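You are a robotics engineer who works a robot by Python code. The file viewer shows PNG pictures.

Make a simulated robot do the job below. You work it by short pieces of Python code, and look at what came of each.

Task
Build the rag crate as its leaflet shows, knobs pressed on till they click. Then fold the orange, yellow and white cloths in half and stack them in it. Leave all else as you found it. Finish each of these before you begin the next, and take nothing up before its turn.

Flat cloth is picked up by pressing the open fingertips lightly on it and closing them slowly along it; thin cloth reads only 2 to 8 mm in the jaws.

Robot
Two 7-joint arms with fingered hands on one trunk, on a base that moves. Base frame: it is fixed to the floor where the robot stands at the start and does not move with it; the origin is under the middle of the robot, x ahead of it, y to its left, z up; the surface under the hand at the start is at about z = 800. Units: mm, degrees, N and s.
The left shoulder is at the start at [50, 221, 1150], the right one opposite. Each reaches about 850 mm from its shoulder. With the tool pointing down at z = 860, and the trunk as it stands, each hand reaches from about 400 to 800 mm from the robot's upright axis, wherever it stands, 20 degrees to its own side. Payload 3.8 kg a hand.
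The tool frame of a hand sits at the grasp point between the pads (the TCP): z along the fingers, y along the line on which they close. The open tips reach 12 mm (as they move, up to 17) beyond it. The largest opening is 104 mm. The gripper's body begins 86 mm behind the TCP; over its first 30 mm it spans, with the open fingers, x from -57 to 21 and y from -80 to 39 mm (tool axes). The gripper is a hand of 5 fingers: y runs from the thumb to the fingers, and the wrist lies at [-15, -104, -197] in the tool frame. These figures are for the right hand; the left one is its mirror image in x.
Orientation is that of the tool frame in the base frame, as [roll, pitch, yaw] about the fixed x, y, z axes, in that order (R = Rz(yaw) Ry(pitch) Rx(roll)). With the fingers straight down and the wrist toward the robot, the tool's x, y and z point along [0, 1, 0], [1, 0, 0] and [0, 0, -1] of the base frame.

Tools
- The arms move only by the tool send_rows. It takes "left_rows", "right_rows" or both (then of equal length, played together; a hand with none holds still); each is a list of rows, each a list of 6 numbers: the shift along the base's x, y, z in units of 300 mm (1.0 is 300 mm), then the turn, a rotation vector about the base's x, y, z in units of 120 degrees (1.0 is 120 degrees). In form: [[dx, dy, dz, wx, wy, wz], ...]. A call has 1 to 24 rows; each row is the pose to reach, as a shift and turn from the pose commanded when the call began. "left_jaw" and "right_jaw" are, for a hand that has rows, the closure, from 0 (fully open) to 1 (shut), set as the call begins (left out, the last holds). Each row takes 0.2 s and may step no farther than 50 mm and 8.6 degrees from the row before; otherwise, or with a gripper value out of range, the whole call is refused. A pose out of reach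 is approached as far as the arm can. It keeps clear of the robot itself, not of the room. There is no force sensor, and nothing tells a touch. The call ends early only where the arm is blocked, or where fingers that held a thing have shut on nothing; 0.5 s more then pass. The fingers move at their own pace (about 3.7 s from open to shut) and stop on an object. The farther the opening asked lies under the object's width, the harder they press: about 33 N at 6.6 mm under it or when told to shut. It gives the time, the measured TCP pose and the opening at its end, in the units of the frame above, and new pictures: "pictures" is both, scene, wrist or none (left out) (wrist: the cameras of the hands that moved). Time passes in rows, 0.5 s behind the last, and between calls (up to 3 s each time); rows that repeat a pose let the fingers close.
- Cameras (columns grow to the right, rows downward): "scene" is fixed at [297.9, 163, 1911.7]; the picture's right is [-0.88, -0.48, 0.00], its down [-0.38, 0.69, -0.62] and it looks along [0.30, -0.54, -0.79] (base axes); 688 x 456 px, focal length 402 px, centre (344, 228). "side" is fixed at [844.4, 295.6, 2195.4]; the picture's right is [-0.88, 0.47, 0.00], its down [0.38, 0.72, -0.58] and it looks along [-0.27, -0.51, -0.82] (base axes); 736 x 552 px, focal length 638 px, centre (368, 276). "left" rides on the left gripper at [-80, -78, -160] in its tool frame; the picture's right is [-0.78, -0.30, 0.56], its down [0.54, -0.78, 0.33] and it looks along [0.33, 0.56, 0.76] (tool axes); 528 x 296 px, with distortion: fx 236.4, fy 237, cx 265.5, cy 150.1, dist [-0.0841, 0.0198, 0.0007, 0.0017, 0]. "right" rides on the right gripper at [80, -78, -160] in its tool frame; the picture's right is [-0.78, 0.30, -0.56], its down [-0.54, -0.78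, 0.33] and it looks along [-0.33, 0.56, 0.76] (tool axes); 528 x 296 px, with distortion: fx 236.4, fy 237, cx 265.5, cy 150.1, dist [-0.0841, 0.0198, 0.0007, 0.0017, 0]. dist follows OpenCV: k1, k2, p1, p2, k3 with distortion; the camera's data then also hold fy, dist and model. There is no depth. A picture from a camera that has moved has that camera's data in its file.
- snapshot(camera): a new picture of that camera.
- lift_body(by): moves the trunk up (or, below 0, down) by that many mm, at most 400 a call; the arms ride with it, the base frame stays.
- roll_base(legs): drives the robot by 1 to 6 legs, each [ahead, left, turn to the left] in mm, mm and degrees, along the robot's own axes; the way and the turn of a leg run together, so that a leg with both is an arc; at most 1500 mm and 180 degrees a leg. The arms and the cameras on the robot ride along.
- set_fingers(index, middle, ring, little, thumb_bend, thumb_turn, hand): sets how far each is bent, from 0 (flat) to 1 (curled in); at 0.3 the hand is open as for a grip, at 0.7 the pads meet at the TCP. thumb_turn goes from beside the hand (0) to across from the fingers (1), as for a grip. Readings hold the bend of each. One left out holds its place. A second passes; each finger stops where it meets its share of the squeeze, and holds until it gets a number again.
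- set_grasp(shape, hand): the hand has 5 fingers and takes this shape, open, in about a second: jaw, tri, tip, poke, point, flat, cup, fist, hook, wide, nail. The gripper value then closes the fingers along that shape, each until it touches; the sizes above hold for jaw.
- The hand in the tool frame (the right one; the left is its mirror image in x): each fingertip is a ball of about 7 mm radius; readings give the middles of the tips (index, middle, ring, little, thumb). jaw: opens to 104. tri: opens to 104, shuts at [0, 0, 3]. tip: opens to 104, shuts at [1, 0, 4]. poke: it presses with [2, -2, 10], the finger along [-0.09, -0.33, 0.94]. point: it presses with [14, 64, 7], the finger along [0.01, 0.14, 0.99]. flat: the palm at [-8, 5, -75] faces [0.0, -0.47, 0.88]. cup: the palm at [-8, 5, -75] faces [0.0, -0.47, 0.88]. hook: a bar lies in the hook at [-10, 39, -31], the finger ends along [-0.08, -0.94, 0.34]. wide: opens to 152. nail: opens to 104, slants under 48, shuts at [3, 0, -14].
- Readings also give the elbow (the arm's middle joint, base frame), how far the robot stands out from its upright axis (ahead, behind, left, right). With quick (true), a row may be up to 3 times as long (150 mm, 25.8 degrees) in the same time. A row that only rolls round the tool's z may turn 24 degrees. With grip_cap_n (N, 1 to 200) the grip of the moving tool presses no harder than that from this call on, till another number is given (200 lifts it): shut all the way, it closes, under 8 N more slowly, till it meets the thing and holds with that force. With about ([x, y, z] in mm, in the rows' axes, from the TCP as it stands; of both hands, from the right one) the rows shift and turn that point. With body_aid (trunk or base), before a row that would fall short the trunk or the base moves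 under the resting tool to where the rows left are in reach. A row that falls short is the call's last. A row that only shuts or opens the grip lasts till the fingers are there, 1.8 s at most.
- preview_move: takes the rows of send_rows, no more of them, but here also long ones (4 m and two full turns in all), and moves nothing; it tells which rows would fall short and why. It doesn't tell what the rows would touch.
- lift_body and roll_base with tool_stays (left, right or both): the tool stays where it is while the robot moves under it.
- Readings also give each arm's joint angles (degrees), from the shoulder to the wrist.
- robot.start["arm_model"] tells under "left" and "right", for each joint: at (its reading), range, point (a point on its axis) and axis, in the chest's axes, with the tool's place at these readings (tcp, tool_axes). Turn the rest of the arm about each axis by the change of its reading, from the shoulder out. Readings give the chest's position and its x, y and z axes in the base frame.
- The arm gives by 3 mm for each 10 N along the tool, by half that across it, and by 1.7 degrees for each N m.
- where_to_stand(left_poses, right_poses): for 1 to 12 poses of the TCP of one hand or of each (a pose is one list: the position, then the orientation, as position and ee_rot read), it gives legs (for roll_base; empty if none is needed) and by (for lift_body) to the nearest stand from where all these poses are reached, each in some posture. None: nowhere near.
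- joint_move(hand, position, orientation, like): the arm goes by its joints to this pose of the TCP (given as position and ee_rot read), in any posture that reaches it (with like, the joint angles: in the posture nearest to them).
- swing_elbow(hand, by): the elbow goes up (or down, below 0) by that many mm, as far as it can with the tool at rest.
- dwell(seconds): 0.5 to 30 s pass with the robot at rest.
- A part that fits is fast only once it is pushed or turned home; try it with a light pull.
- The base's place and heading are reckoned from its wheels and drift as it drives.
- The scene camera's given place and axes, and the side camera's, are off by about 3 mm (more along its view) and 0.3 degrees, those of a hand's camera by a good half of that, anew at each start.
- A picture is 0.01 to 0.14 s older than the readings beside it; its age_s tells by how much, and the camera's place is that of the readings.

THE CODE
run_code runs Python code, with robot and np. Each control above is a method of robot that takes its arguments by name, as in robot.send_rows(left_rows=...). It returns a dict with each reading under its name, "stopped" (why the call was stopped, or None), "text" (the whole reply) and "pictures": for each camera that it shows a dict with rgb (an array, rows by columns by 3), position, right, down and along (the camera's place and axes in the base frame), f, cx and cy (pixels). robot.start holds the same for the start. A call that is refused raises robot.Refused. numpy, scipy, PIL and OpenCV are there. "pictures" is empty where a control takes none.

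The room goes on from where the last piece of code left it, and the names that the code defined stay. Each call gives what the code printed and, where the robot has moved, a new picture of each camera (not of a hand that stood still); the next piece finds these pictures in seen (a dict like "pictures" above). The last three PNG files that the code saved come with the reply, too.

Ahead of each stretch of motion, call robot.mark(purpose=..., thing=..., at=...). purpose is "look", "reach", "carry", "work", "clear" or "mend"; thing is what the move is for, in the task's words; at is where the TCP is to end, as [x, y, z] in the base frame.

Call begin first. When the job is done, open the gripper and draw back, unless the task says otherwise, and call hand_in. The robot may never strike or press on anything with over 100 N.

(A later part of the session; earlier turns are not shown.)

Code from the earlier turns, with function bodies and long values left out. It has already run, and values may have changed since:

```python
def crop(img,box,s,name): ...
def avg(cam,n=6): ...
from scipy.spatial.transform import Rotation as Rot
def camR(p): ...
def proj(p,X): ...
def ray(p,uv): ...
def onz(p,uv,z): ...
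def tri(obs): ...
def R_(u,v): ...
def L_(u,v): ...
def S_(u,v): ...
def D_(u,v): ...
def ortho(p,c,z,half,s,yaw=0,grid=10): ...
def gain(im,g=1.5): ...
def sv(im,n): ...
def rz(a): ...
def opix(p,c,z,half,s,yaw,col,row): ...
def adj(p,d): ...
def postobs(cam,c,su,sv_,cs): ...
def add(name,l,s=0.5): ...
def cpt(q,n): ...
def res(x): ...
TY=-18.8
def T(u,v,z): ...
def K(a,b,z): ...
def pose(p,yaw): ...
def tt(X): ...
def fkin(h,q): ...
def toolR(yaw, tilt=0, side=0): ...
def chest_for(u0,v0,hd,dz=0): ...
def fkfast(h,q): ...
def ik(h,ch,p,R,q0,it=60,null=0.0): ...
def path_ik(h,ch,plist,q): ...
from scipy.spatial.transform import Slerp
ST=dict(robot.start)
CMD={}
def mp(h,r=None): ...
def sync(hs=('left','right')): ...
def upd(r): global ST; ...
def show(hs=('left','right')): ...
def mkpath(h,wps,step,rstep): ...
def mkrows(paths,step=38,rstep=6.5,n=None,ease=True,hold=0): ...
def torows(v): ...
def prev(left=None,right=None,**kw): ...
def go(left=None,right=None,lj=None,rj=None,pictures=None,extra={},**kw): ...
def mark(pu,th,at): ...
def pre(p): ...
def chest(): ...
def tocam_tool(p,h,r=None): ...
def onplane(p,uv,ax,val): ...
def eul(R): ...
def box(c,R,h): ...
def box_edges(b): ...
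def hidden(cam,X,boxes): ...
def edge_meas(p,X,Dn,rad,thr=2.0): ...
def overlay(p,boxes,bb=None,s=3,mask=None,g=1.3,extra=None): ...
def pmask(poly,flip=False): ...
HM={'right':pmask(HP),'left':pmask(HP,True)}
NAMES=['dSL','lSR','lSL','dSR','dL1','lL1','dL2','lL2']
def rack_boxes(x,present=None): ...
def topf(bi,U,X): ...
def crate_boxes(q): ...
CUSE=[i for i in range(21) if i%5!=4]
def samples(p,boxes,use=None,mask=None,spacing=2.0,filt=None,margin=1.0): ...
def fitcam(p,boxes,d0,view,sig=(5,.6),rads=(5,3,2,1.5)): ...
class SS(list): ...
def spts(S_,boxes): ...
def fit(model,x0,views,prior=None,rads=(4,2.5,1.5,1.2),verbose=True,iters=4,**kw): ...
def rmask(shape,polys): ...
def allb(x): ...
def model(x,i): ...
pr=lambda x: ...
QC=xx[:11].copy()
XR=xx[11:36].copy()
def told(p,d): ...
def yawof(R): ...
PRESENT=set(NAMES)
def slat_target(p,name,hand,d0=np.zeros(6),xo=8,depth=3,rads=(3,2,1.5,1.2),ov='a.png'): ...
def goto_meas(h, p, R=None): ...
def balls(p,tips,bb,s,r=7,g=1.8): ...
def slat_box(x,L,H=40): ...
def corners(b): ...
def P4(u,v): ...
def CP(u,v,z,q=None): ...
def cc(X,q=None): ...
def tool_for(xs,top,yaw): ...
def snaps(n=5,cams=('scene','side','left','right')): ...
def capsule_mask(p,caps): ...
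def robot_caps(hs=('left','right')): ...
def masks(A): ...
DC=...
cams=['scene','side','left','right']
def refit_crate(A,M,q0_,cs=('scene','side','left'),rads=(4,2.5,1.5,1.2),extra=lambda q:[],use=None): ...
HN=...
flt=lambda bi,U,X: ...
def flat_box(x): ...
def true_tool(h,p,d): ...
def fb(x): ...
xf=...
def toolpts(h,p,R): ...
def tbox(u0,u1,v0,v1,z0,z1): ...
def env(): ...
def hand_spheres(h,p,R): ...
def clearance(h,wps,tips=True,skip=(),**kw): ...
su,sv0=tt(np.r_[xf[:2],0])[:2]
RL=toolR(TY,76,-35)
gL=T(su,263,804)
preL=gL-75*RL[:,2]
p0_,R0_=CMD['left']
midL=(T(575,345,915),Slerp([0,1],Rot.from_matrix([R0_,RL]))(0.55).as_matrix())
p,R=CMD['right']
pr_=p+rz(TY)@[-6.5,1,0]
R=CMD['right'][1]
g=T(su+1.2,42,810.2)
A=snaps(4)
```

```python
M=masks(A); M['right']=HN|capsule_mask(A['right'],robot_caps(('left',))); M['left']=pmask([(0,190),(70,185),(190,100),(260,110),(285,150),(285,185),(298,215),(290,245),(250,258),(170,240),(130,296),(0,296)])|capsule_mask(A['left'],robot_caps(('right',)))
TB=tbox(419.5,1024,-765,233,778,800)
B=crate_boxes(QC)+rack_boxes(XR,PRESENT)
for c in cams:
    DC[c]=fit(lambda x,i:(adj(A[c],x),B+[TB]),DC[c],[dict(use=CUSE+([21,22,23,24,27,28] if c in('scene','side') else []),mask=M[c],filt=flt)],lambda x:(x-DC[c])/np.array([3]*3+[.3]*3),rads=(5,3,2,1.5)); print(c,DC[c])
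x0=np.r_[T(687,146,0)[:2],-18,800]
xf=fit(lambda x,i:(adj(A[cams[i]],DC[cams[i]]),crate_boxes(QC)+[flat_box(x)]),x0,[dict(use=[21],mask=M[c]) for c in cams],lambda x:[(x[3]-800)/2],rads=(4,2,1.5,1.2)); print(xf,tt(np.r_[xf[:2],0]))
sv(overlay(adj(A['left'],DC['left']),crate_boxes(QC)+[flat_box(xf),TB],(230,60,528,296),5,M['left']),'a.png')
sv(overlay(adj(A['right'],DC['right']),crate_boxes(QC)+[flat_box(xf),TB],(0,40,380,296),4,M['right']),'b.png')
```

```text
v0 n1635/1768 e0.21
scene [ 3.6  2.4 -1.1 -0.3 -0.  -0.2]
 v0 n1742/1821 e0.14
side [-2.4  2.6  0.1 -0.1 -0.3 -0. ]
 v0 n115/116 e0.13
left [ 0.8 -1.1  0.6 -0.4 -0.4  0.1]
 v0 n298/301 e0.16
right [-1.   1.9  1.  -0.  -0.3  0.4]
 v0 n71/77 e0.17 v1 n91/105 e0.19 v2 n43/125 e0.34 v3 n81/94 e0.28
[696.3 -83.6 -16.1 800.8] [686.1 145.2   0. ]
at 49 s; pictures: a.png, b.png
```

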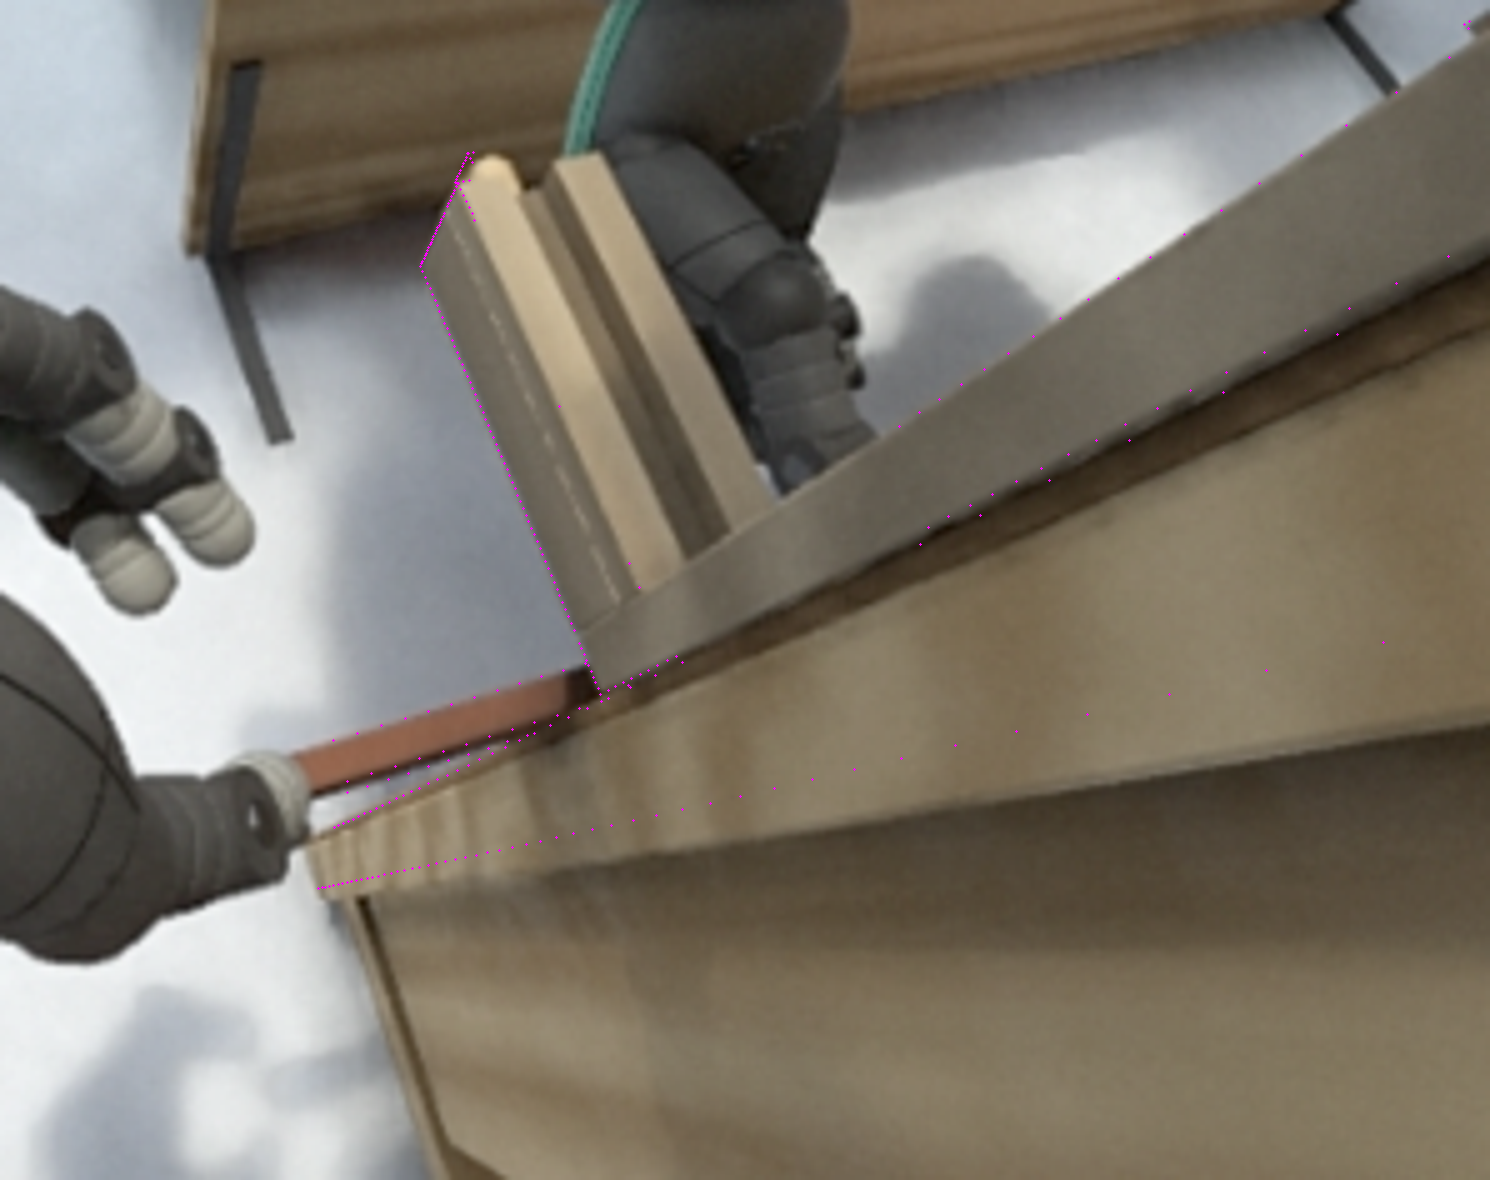

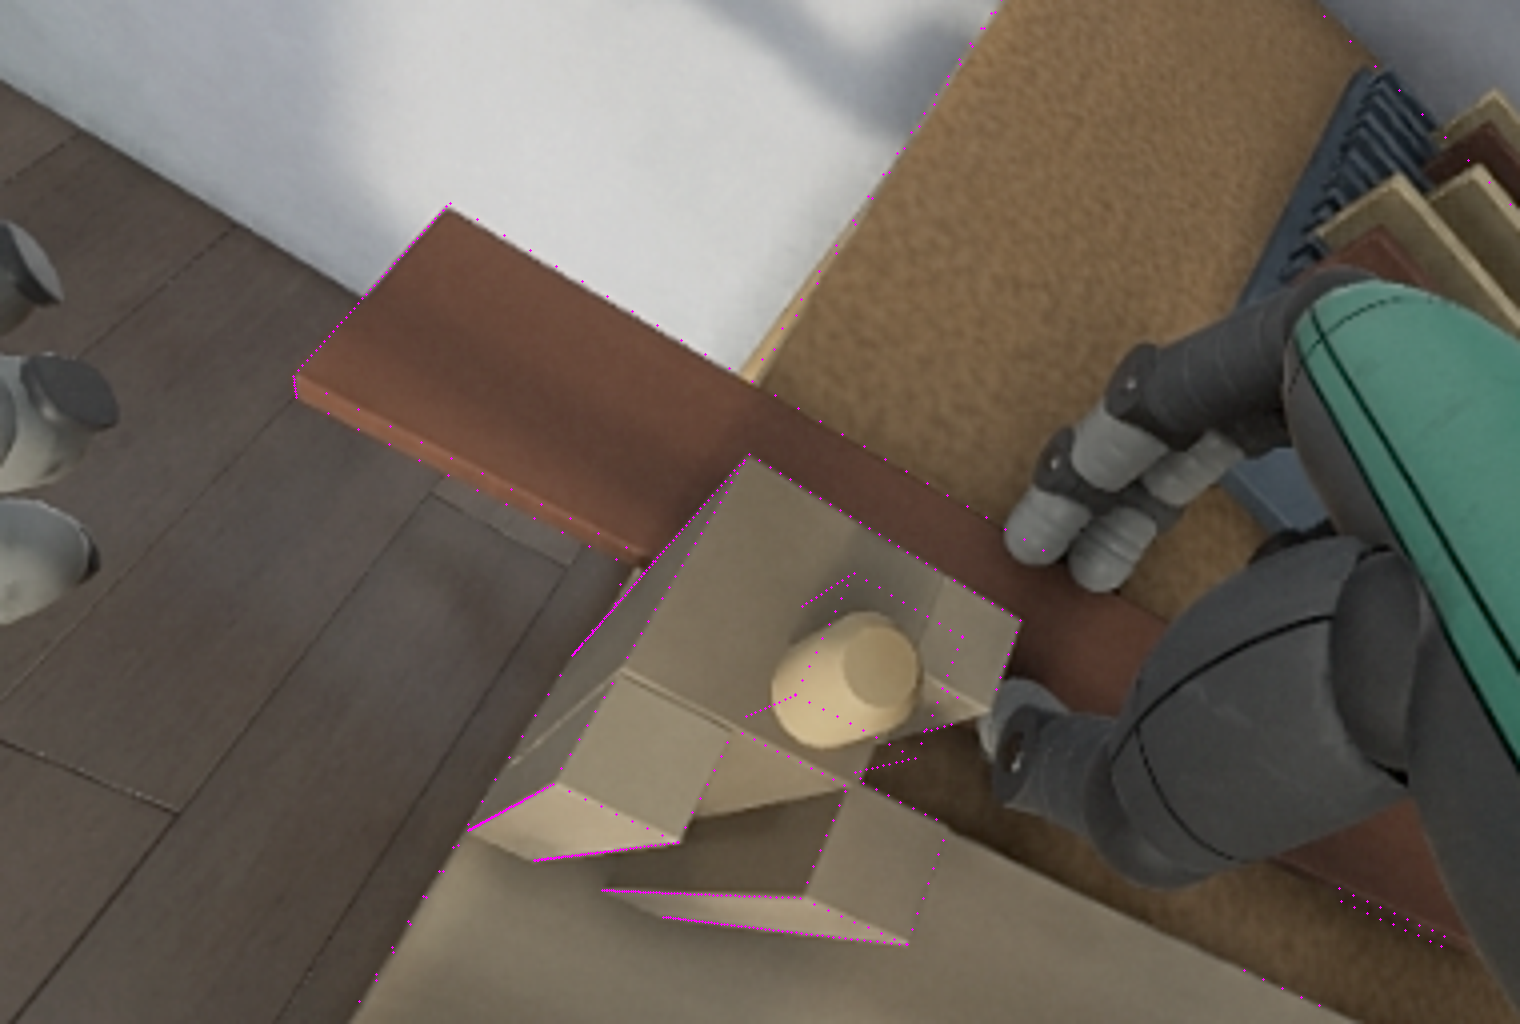

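```python
SY=xf[2]; SC=np.r_[xf[:2],804.0]
def SP(a,b,z): return np.r_[SC[:2],0]+rz(SY)@np.array([a,b,z])
offL=np.array([0.8,-1.1,0.8]); RL=toolR(SY,76,-35)
gL=SP(0,116,807.5)-3.5*RL[:,2]-offL
hR=SP(26,-4,885)-[0,2,0]
mark('mend','fallen dark long slat',gL)
p,R=CMD['right']
clearance('left',[(gL-35*RL[:,2],RL),(gL,RL)],step=12)
r=go(right=[(p+[0,0,6],R),(p+rz(TY)@[6,0,35],R),(hR,toolR(SY))],left=[(gL-40*RL[:,2]+[0,0,2],RL),(gL,RL)],rj=1-44/104,step=11); show()
A=snaps(3)
sv(overlay(A['left'],[],(180,80,400,290),6,g=1.5),'a.png'); sv(overlay(A['right'],[],(0,40,380,296),4),'b.png')
```

```text
left 7 rows; joint margin 29; near: {('tip', 'table'): (21, 6), ('cam', 'table'): (23, 6)}
left pos [724.8  32.6 808.1] tab [675.6 264.4 808.1] rot [101.4, 8.0, 39.7] w 29.6 q [18.6, 5.3, 21.1, 60.8, 125.3, -73.2, -110.3] elb [242.4 212.6 870. ] cmd-meas [ 0.7 -0.9 -0.7]
right pos [720.3 -96.7 884.8] tab [713.  140.6 884.8] rot [179.8, -0.1, 73.9] w 42.6 q [83.5, 2.4, -83.3, 74.1, 37.9, -84.8, 80.5] elb [ 534.1 -200.5 1079.9] cmd-meas [-0.1  0.1  0.2]
t 51.6 base [134.3, -115.0, -7.2] chest [146.1, -118.3, 1154.8] [0.9822, -0.1267, -0.1383] [-228.0, 229.0]
at 52 s; pictures: scene, right, left, side, a.png, b.png
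```

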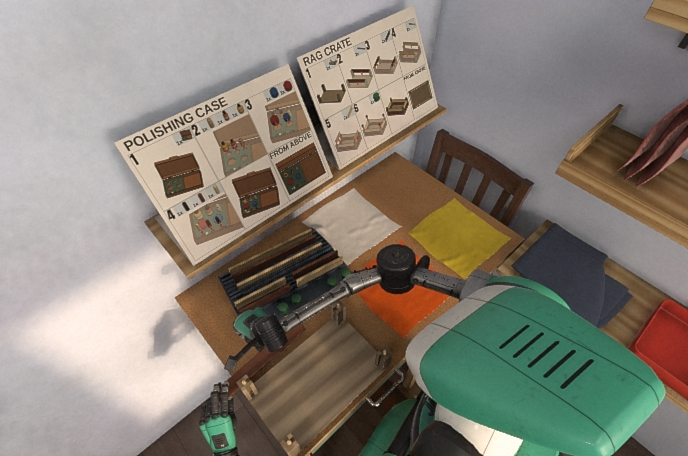

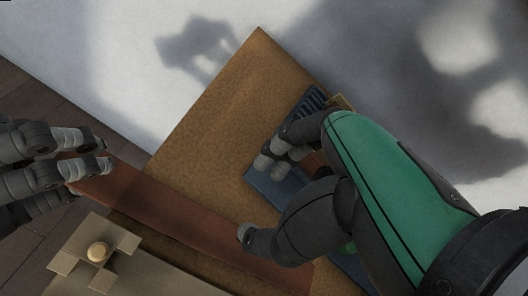

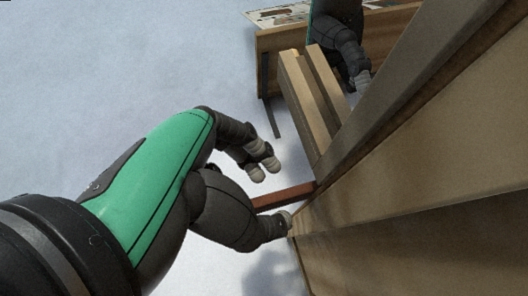

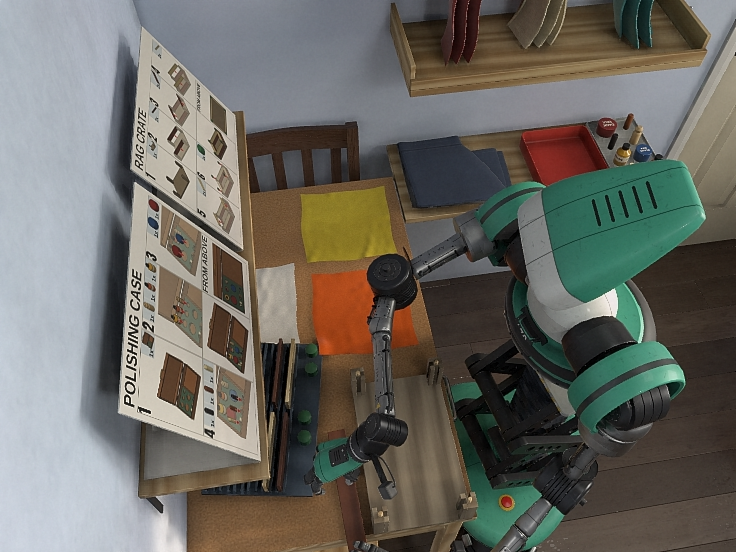

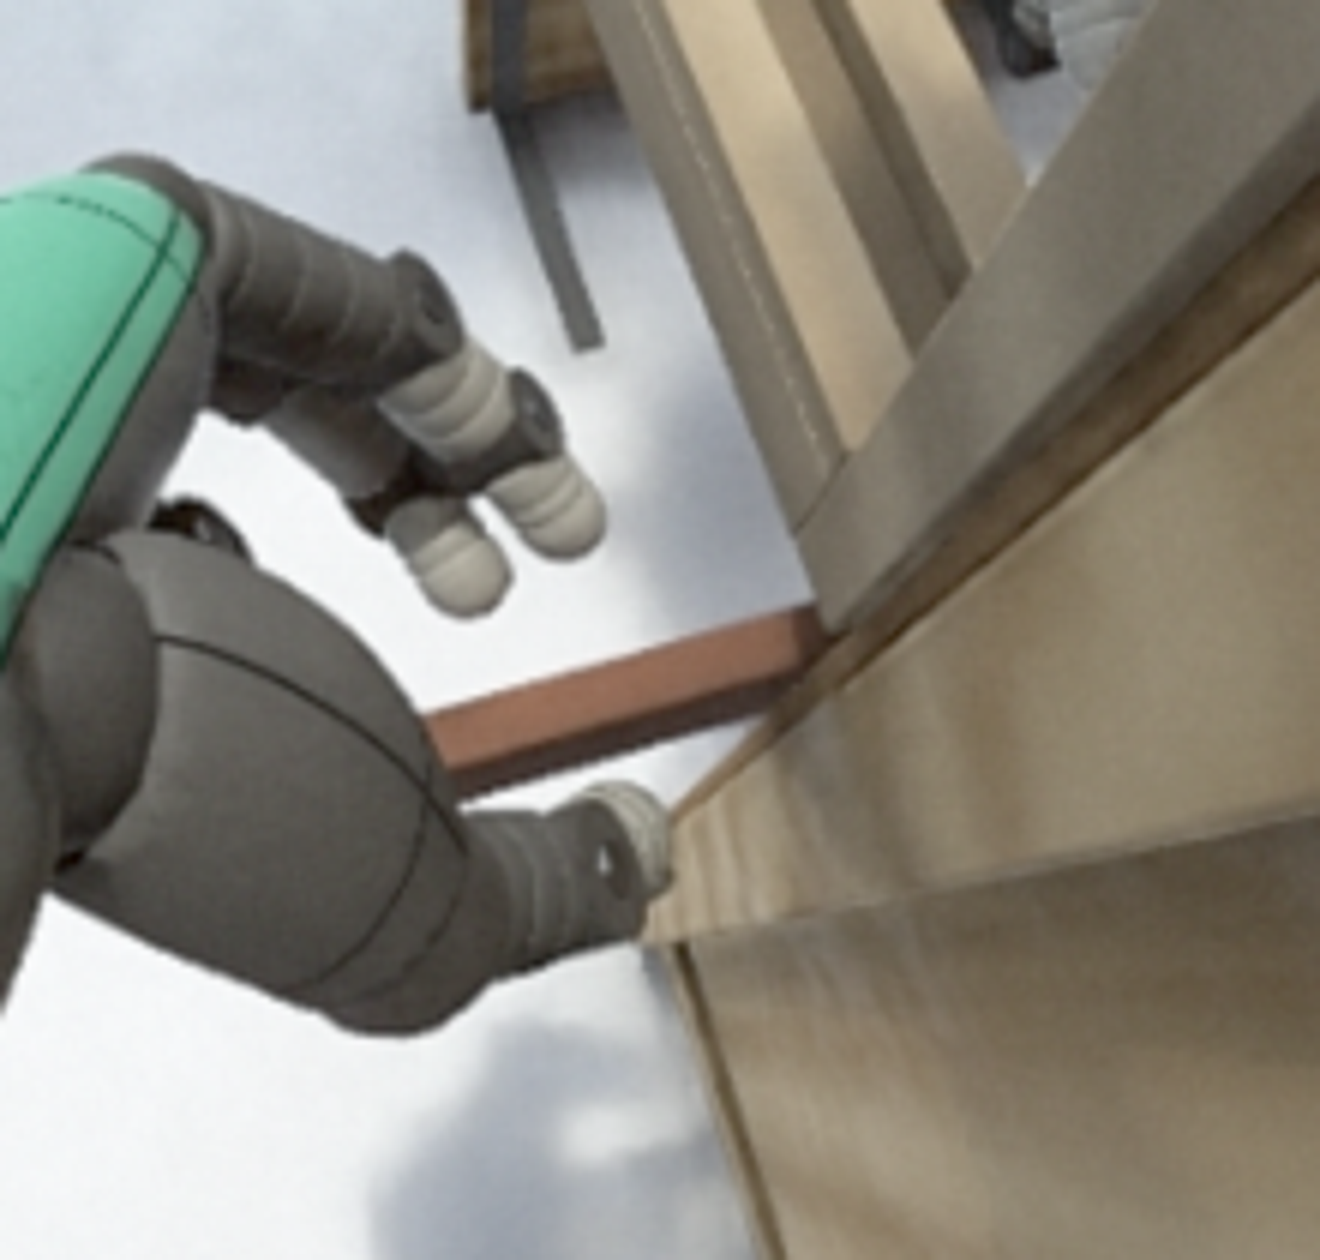

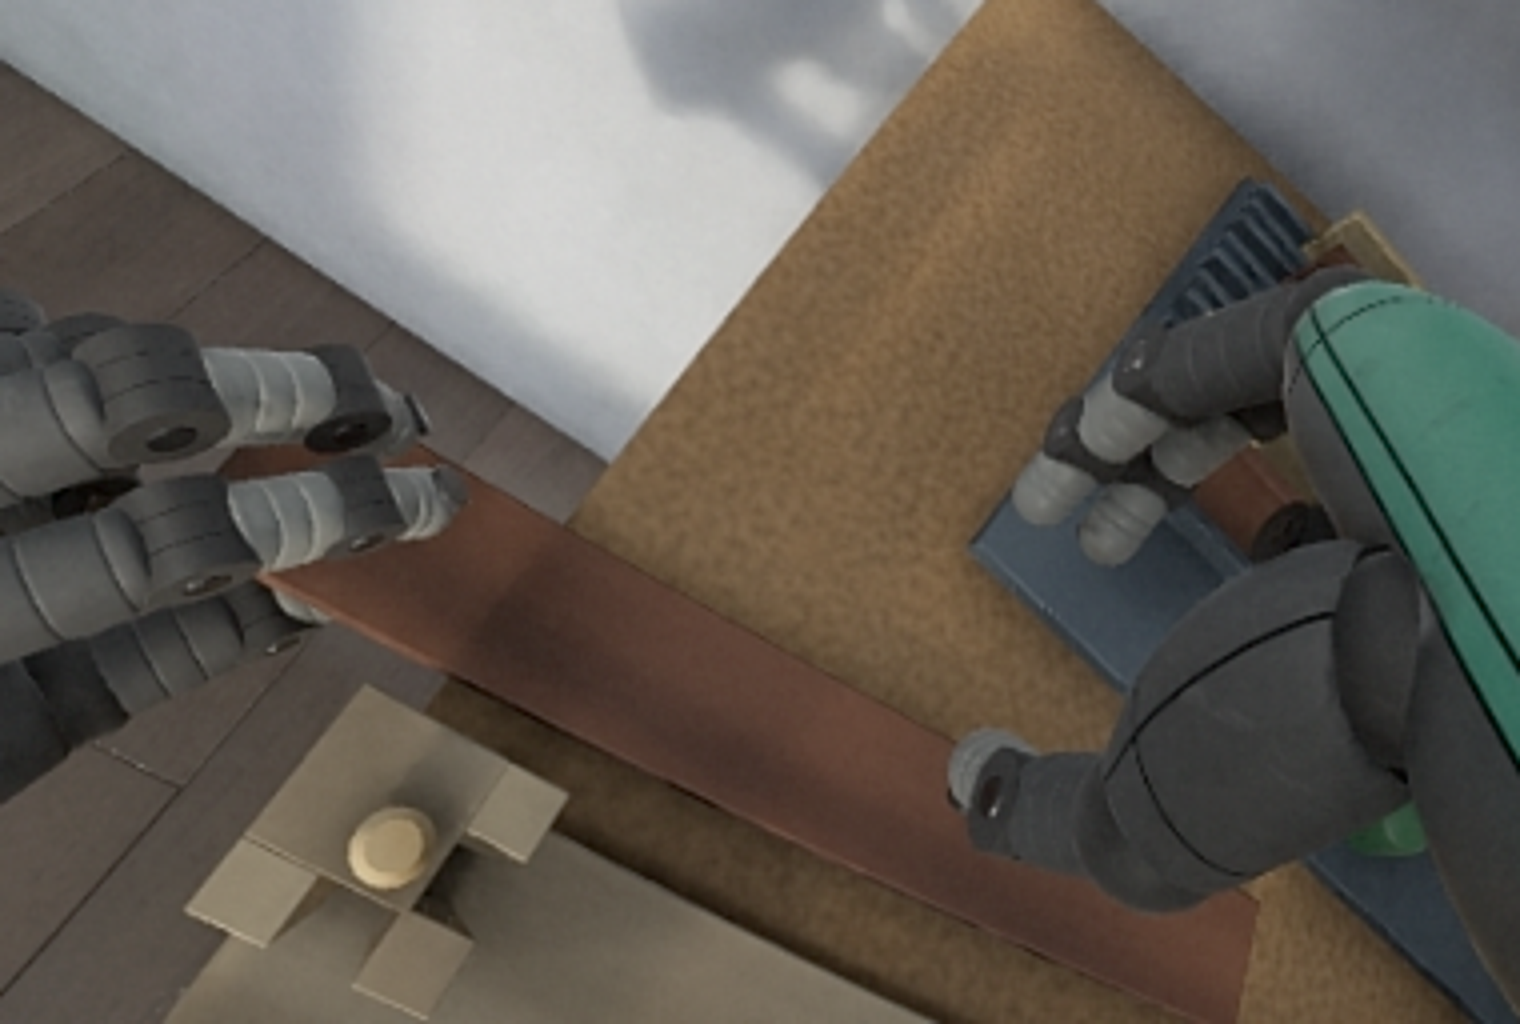

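```python
r=go(left=[CMD['left']],lj=1.0,n=1,hold=3,extra=dict(grip_cap_n=14)); show(('left',)); print(ST['left_fingertips'])
A=snaps(4)
sv(overlay(A['left'],[],(180,80,400,290),6,g=1.5),'a.png'); sv(overlay(A['right'],[],(0,40,380,296),4),'b.png')
```

```text
left pos [724.7  32.9 808. ] tab [675.4 264.7 808. ] rot [101.5, 8.1, 39.8] w 4.0 q [18.5, 5.3, 21.2, 60.9, 125.3, -73.2, -110.2] elb [242.4 212.6 870. ] cmd-meas [ 0.8 -1.2 -0.6]
t 53.9 base [134.3, -115.0, -7.2] chest [146.1, -118.2, 1154.8] [0.9823, -0.1267, -0.1383] [-228.0, 229.0]
[[-9.0, 8.5, 4.0], [8.8, 10.8, 3.3], [24.4, -7.4, -62.7], [35.6, -8.1, -68.6], [-0.3, -8.4, 3.3]]
at 54 s; pictures: scene, left, side, a.png, b.png
```

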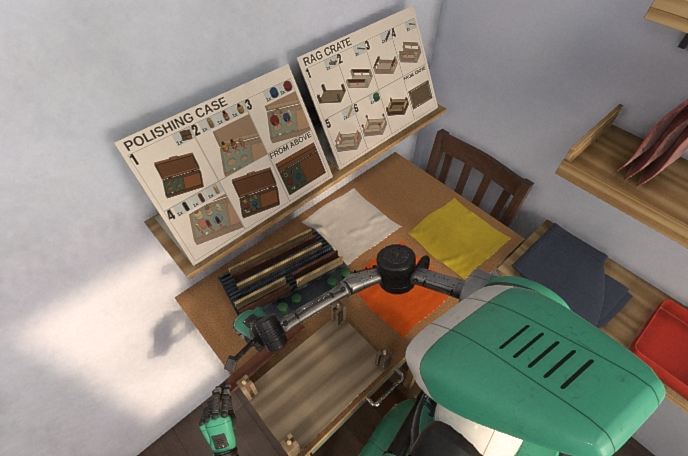

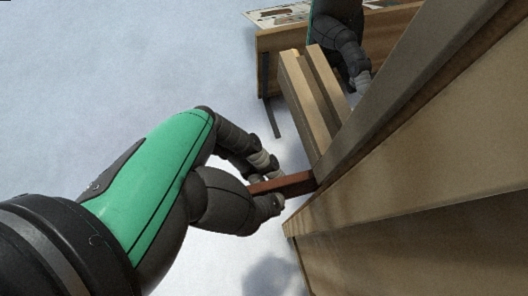

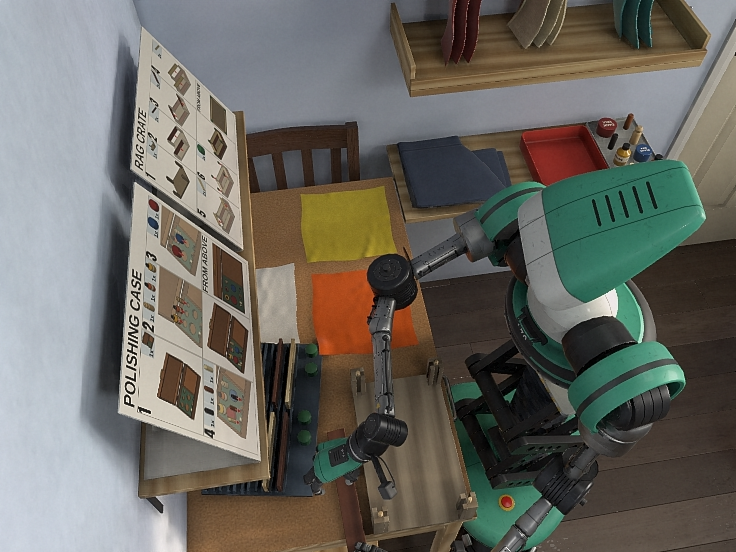

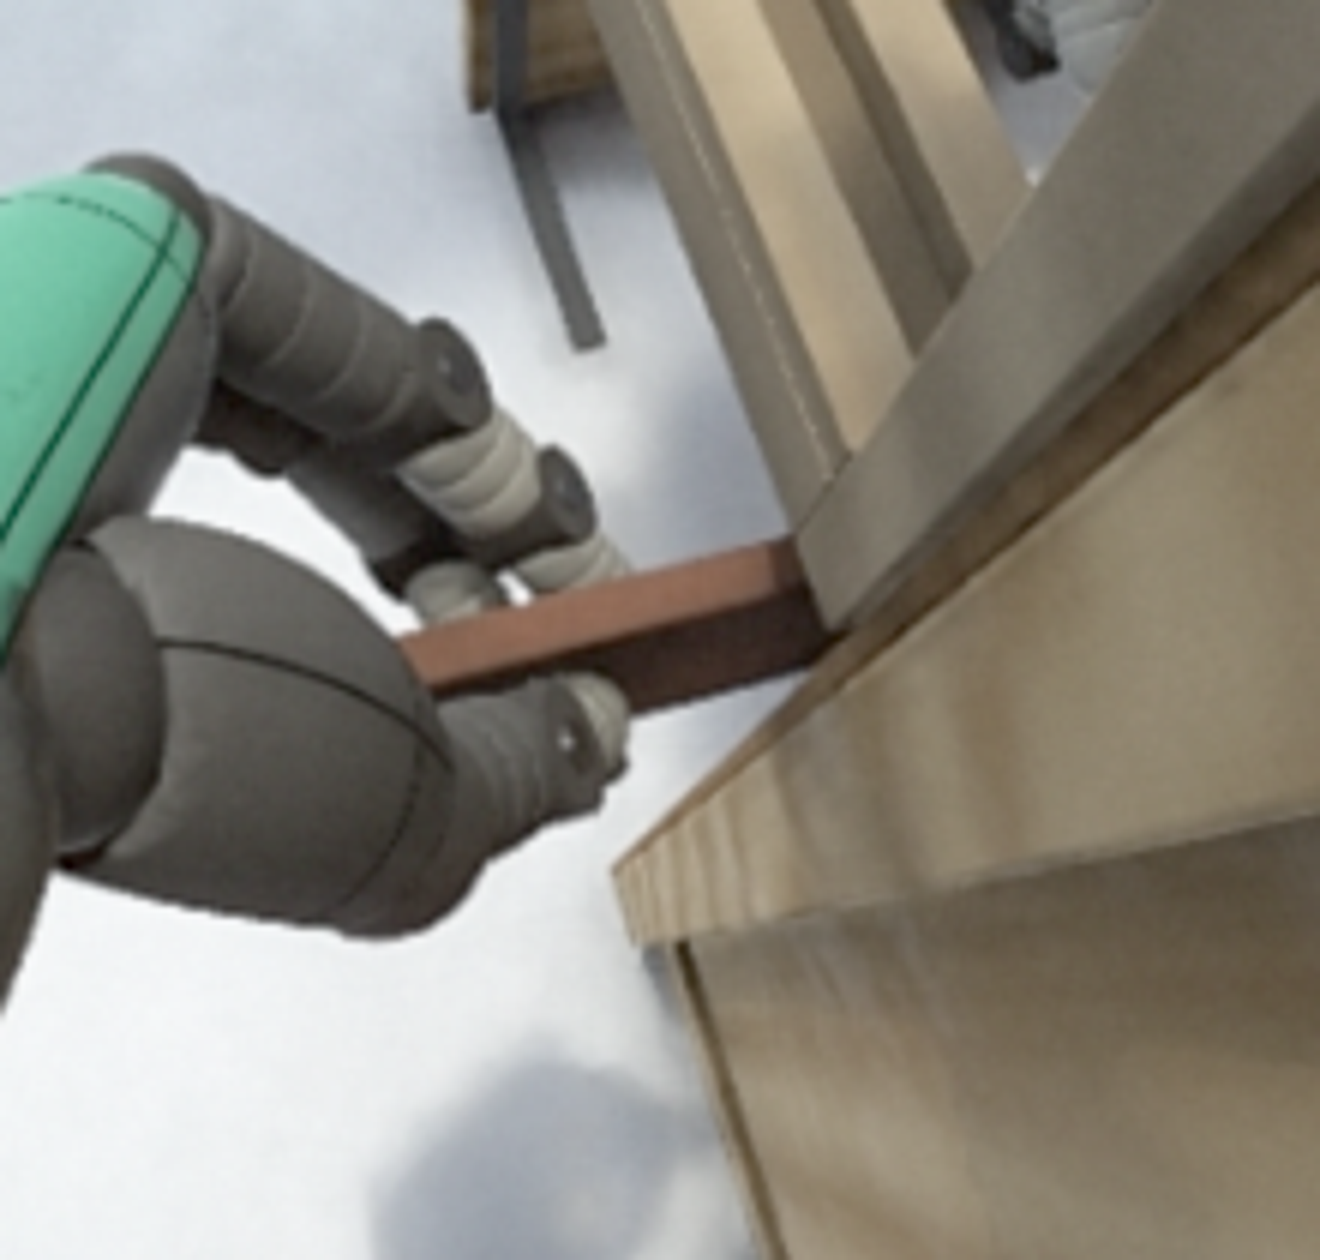

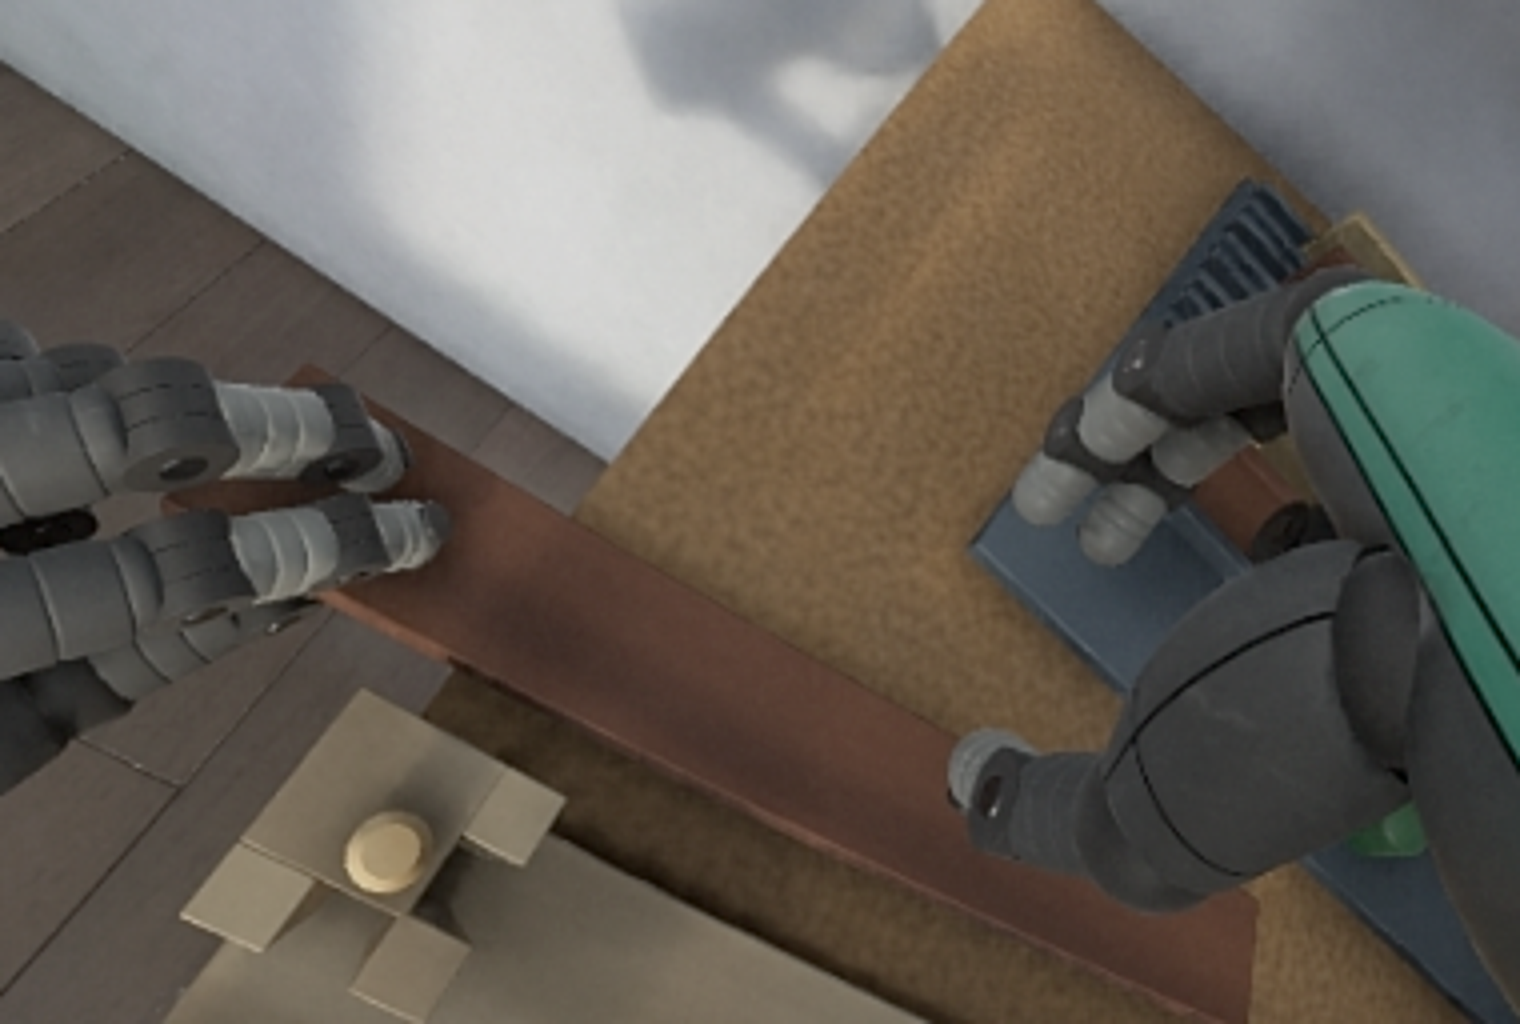

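```python
def wslat(x,L=295):
    # x: centre xyz, yaw, roll about the long axis (0 = flat, 90 = upright), pitch
    R=rz(x[3])@Rot.from_euler('x',x[5],degrees=True).as_matrix()@Rot.from_euler('y',x[4],degrees=True).as_matrix()
    return box(x[:3],R,[20,L/2,4])
HT=pmask([(230,250),(232,220),(262,215),(250,160),(275,125),(328,102),(360,108),(430,150),(490,205),(528,200),(528,296),(372,296),(350,255),(285,275)])
def masks2(A):
    M=masks(A); M['right']=HT|capsule_mask(A['right'],robot_caps(('left',))); M['left']=HM['left']|capsule_mask(A['left'],robot_caps(('right',))); return M
def recal(A,M,cs=cams,extra=[TB],rads=(3,2,1.5)):
    B=crate_boxes(QC)+rack_boxes(XR,PRESENT)+list(extra)
    use=CUSE+[21+i for i in range(8) if NAMES[i] in PRESENT and NAMES[i]!='lL1']
    for c in cs:
        DC[c]=fit(lambda x,i:(adj(A[c],x),B),DC[c],[dict(use=use,mask=M[c],filt=flt)],lambda x:(x-DC[c])/np.array([3]*3+[.3]*3),rads=rads); print('  ',c,DC[c])
M=masks2(A); recal(A,M)
def fitw(A,M,x0,pri=None,rads=(4,2.5,1.5,1.2),cs=cams,L=295):
    return fit(lambda x,i:(adj(A[cs[i]],DC[cs[i]]),crate_boxes(QC)+[wslat(x,L),TB]),x0,[dict(use=[21],mask=M[c]) for c in cs],pri,rads=rads)
xw=fitw(A,M,[SC[0],SC[1],807,SY,9,0.5]); print(xw,tt(xw[:3]),fit.sd)
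sv(overlay(adj(A['right'],DC['right']),crate_boxes(QC)+[wslat(xw)],(0,40,380,296),4,M['right']),'a.png')
```

```text
v0 n1874/1992 e0.14
   scene [ 3.1  2.3 -1.  -0.3 -0.  -0.2]
 v0 n1777/1827 e0.13
   side [-2.4  2.2  0.2 -0.1 -0.3 -0. ]
 v0 n190/192 e0.11
   left [-0.2 -1.   0.8 -0.3 -0.2  0.2]
 v0 n278/291 e0.16
   right [-0.8  1.8  0.5 -0.  -0.2  0.4]
 v0 n66/69 e0.42 v1 n74/74 e0.33 v2 n14/14 e0.16 v3 n130/146 e0.28
[697.6 -83.3 809.8 -15.9   7.7   1.3] [687.2 146.  809.8] [0.1 0.4 0.2 0.1 0.5 0.1]
at 54 s; pictures: a.png
```

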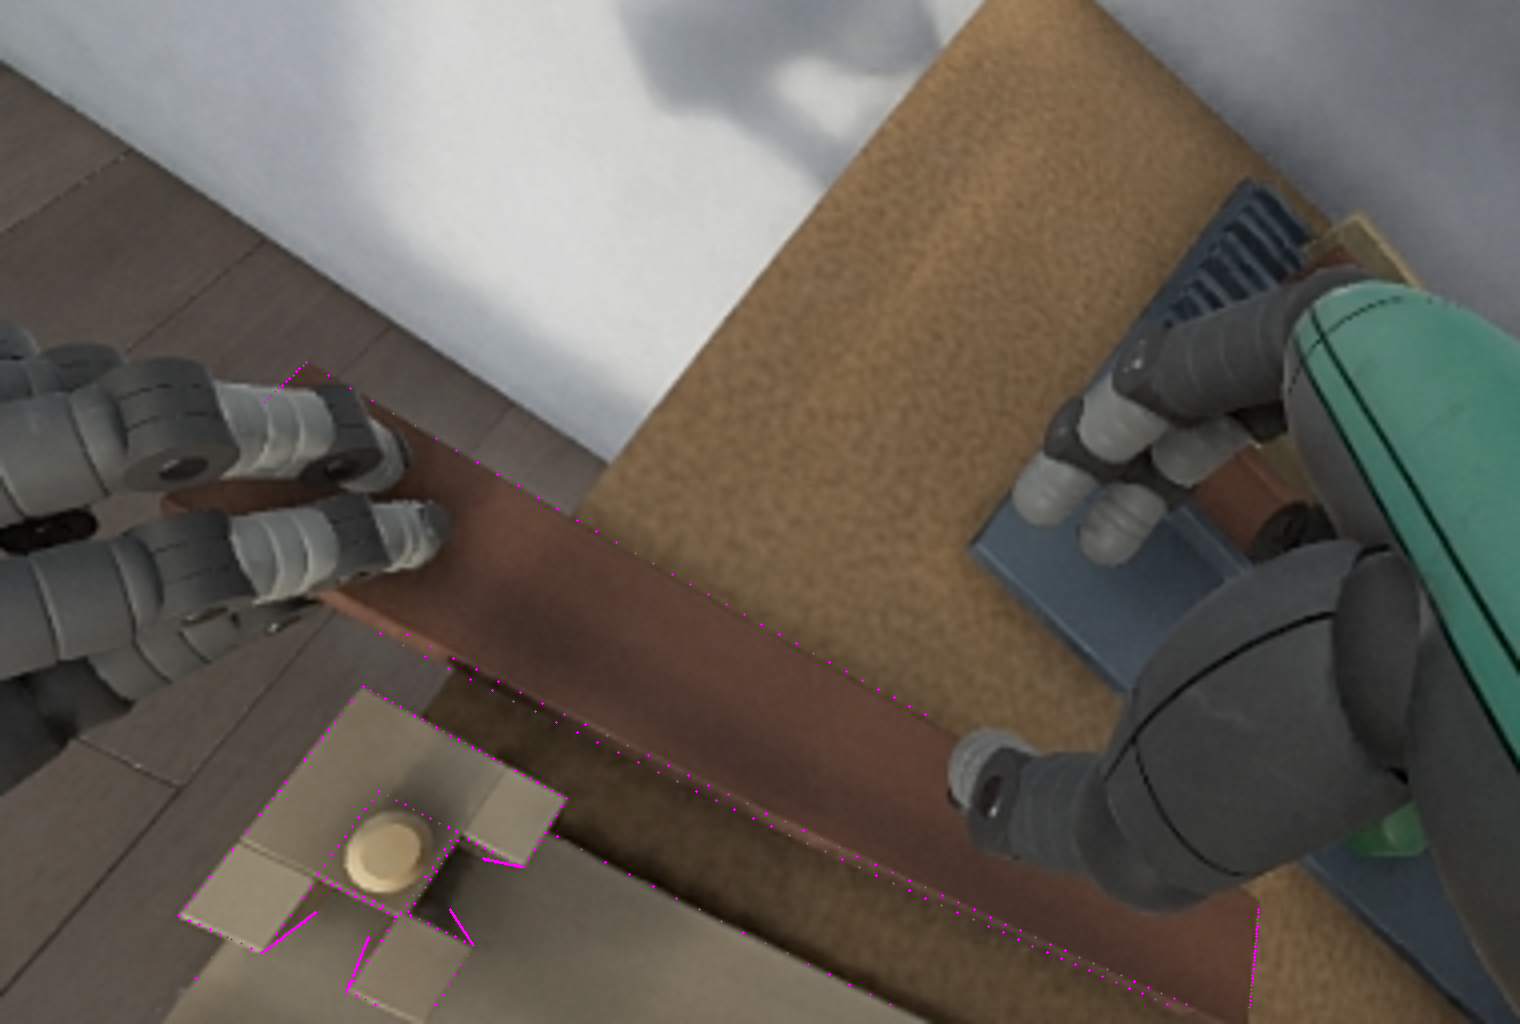

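```python
c_,R_s,h_=wslat(xw); piv=c_+R_s@np.array([20,0,-4]); axs=R_s[:,1]
offL=true_tool('left',A['left'],DC['left'])[0]-mp('left')[0]; print(offL)
p,R=CMD['left']; W=[]
for k,a in enumerate(np.linspace(0,82,7)[1:]):
    Rr=Rot.from_rotvec(np.radians(a)*axs).as_matrix(); W.append((piv-offL+Rr@(p-(piv-offL))-[0,0,4.0*(a/82)**3],Rr@R))
print(tt(W[-1][0])); clearance('left',W,rstep=6); prev(left=W,rstep=6)
mark('mend','fallen dark long slat',W[-1][0])
r=go(left=W,rstep=6); show(('left',)); print(ST['left_fingertips'])
A=snaps(4); M=masks2(A); recal(A,M)
xw2=fitw(A,M,np.r_[SP(24,0,821.5),SY,90,0.5],rads=(5,3,2,1.5,1.2)); print(xw2,tt(xw2[:3]),fit.sd)
sv(overlay(adj(A['right'],DC['right']),crate_boxes(QC)+[wslat(xw2)],(0,0,380,296),4,M['right']),'a.png')
sv(overlay(adj(A['left'],DC['left']),crate_boxes(QC)+[wslat(xw2)],None,3,M['left']),'b.png')
```

```text
[-0.1 -0.3  2. ]
[700.7 264.5 824.1]
left 16 rows; joint margin 29; near: {('cam', 'table'): (22, 1), ('cam', 'post-11'): (20, 2), ('cam', 'base'): (19, 1), ('tip', 'table'): (20, 0)}
16 rows: every row is in reach
left fingertips at the last pose, as now bent (base frame): [[754.0, 14.0, 826.0], [759.0, 29.0, 816.0], [759.0, 80.0, 864.0], [761.0, 93.0, 863.0], [739.0, 26.0, 823.0]]
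left pos [747.6  25.5 824.3] tab [699.5 265.1 824.3] rot [-172.7, 33.6, 79.7] w 4.0 q [38.5, 39.3, -23.1, 81.0, 71.8, -63.3, 13.3] elb [275.6 360.1 962.8] cmd-meas [ 1.  -0.9 -0.2]
t 57.7 base [134.3, -115.0, -7.2] chest [146.0, -118.1, 1154.9] [0.9823, -0.1267, -0.1381] [-228.0, 229.0]
[[-9.0, 8.5, 4.0], [9.7, 11.0, 4.2], [24.8, -3.8, -66.0], [36.5, -5.2, -69.5], [0.6, -7.9, 3.3]]
 v0 n1864/1992 e0.15
   scene [ 3.   2.4 -1.5 -0.3 -0.1 -0.2]
 v0 n1633/1696 e0.13
   side [-2.4  1.9  0.4 -0.1 -0.3 -0.1]
 v0 n230/304 e0.20
   left [-0.7 -1.4  4.5 -0.2 -0.4  0.1]
 v0 n279/291 e0.21
   right [-0.8  1.9  0.3 -0.1 -0.2  0.4]
 v0 n21/26 e0.14 v1 n85/85 e0.32 v2 n49/88 e0.16 v3 n84/118 e0.20
[713.9 -89.  823.7 -18.4  90.9   1.3] [704.5 145.8 823.7] [0.3 0.5 0.5 0.1 0.3 0.4]
at 58 s; pictures: scene, left, side, a.png, b.png
```

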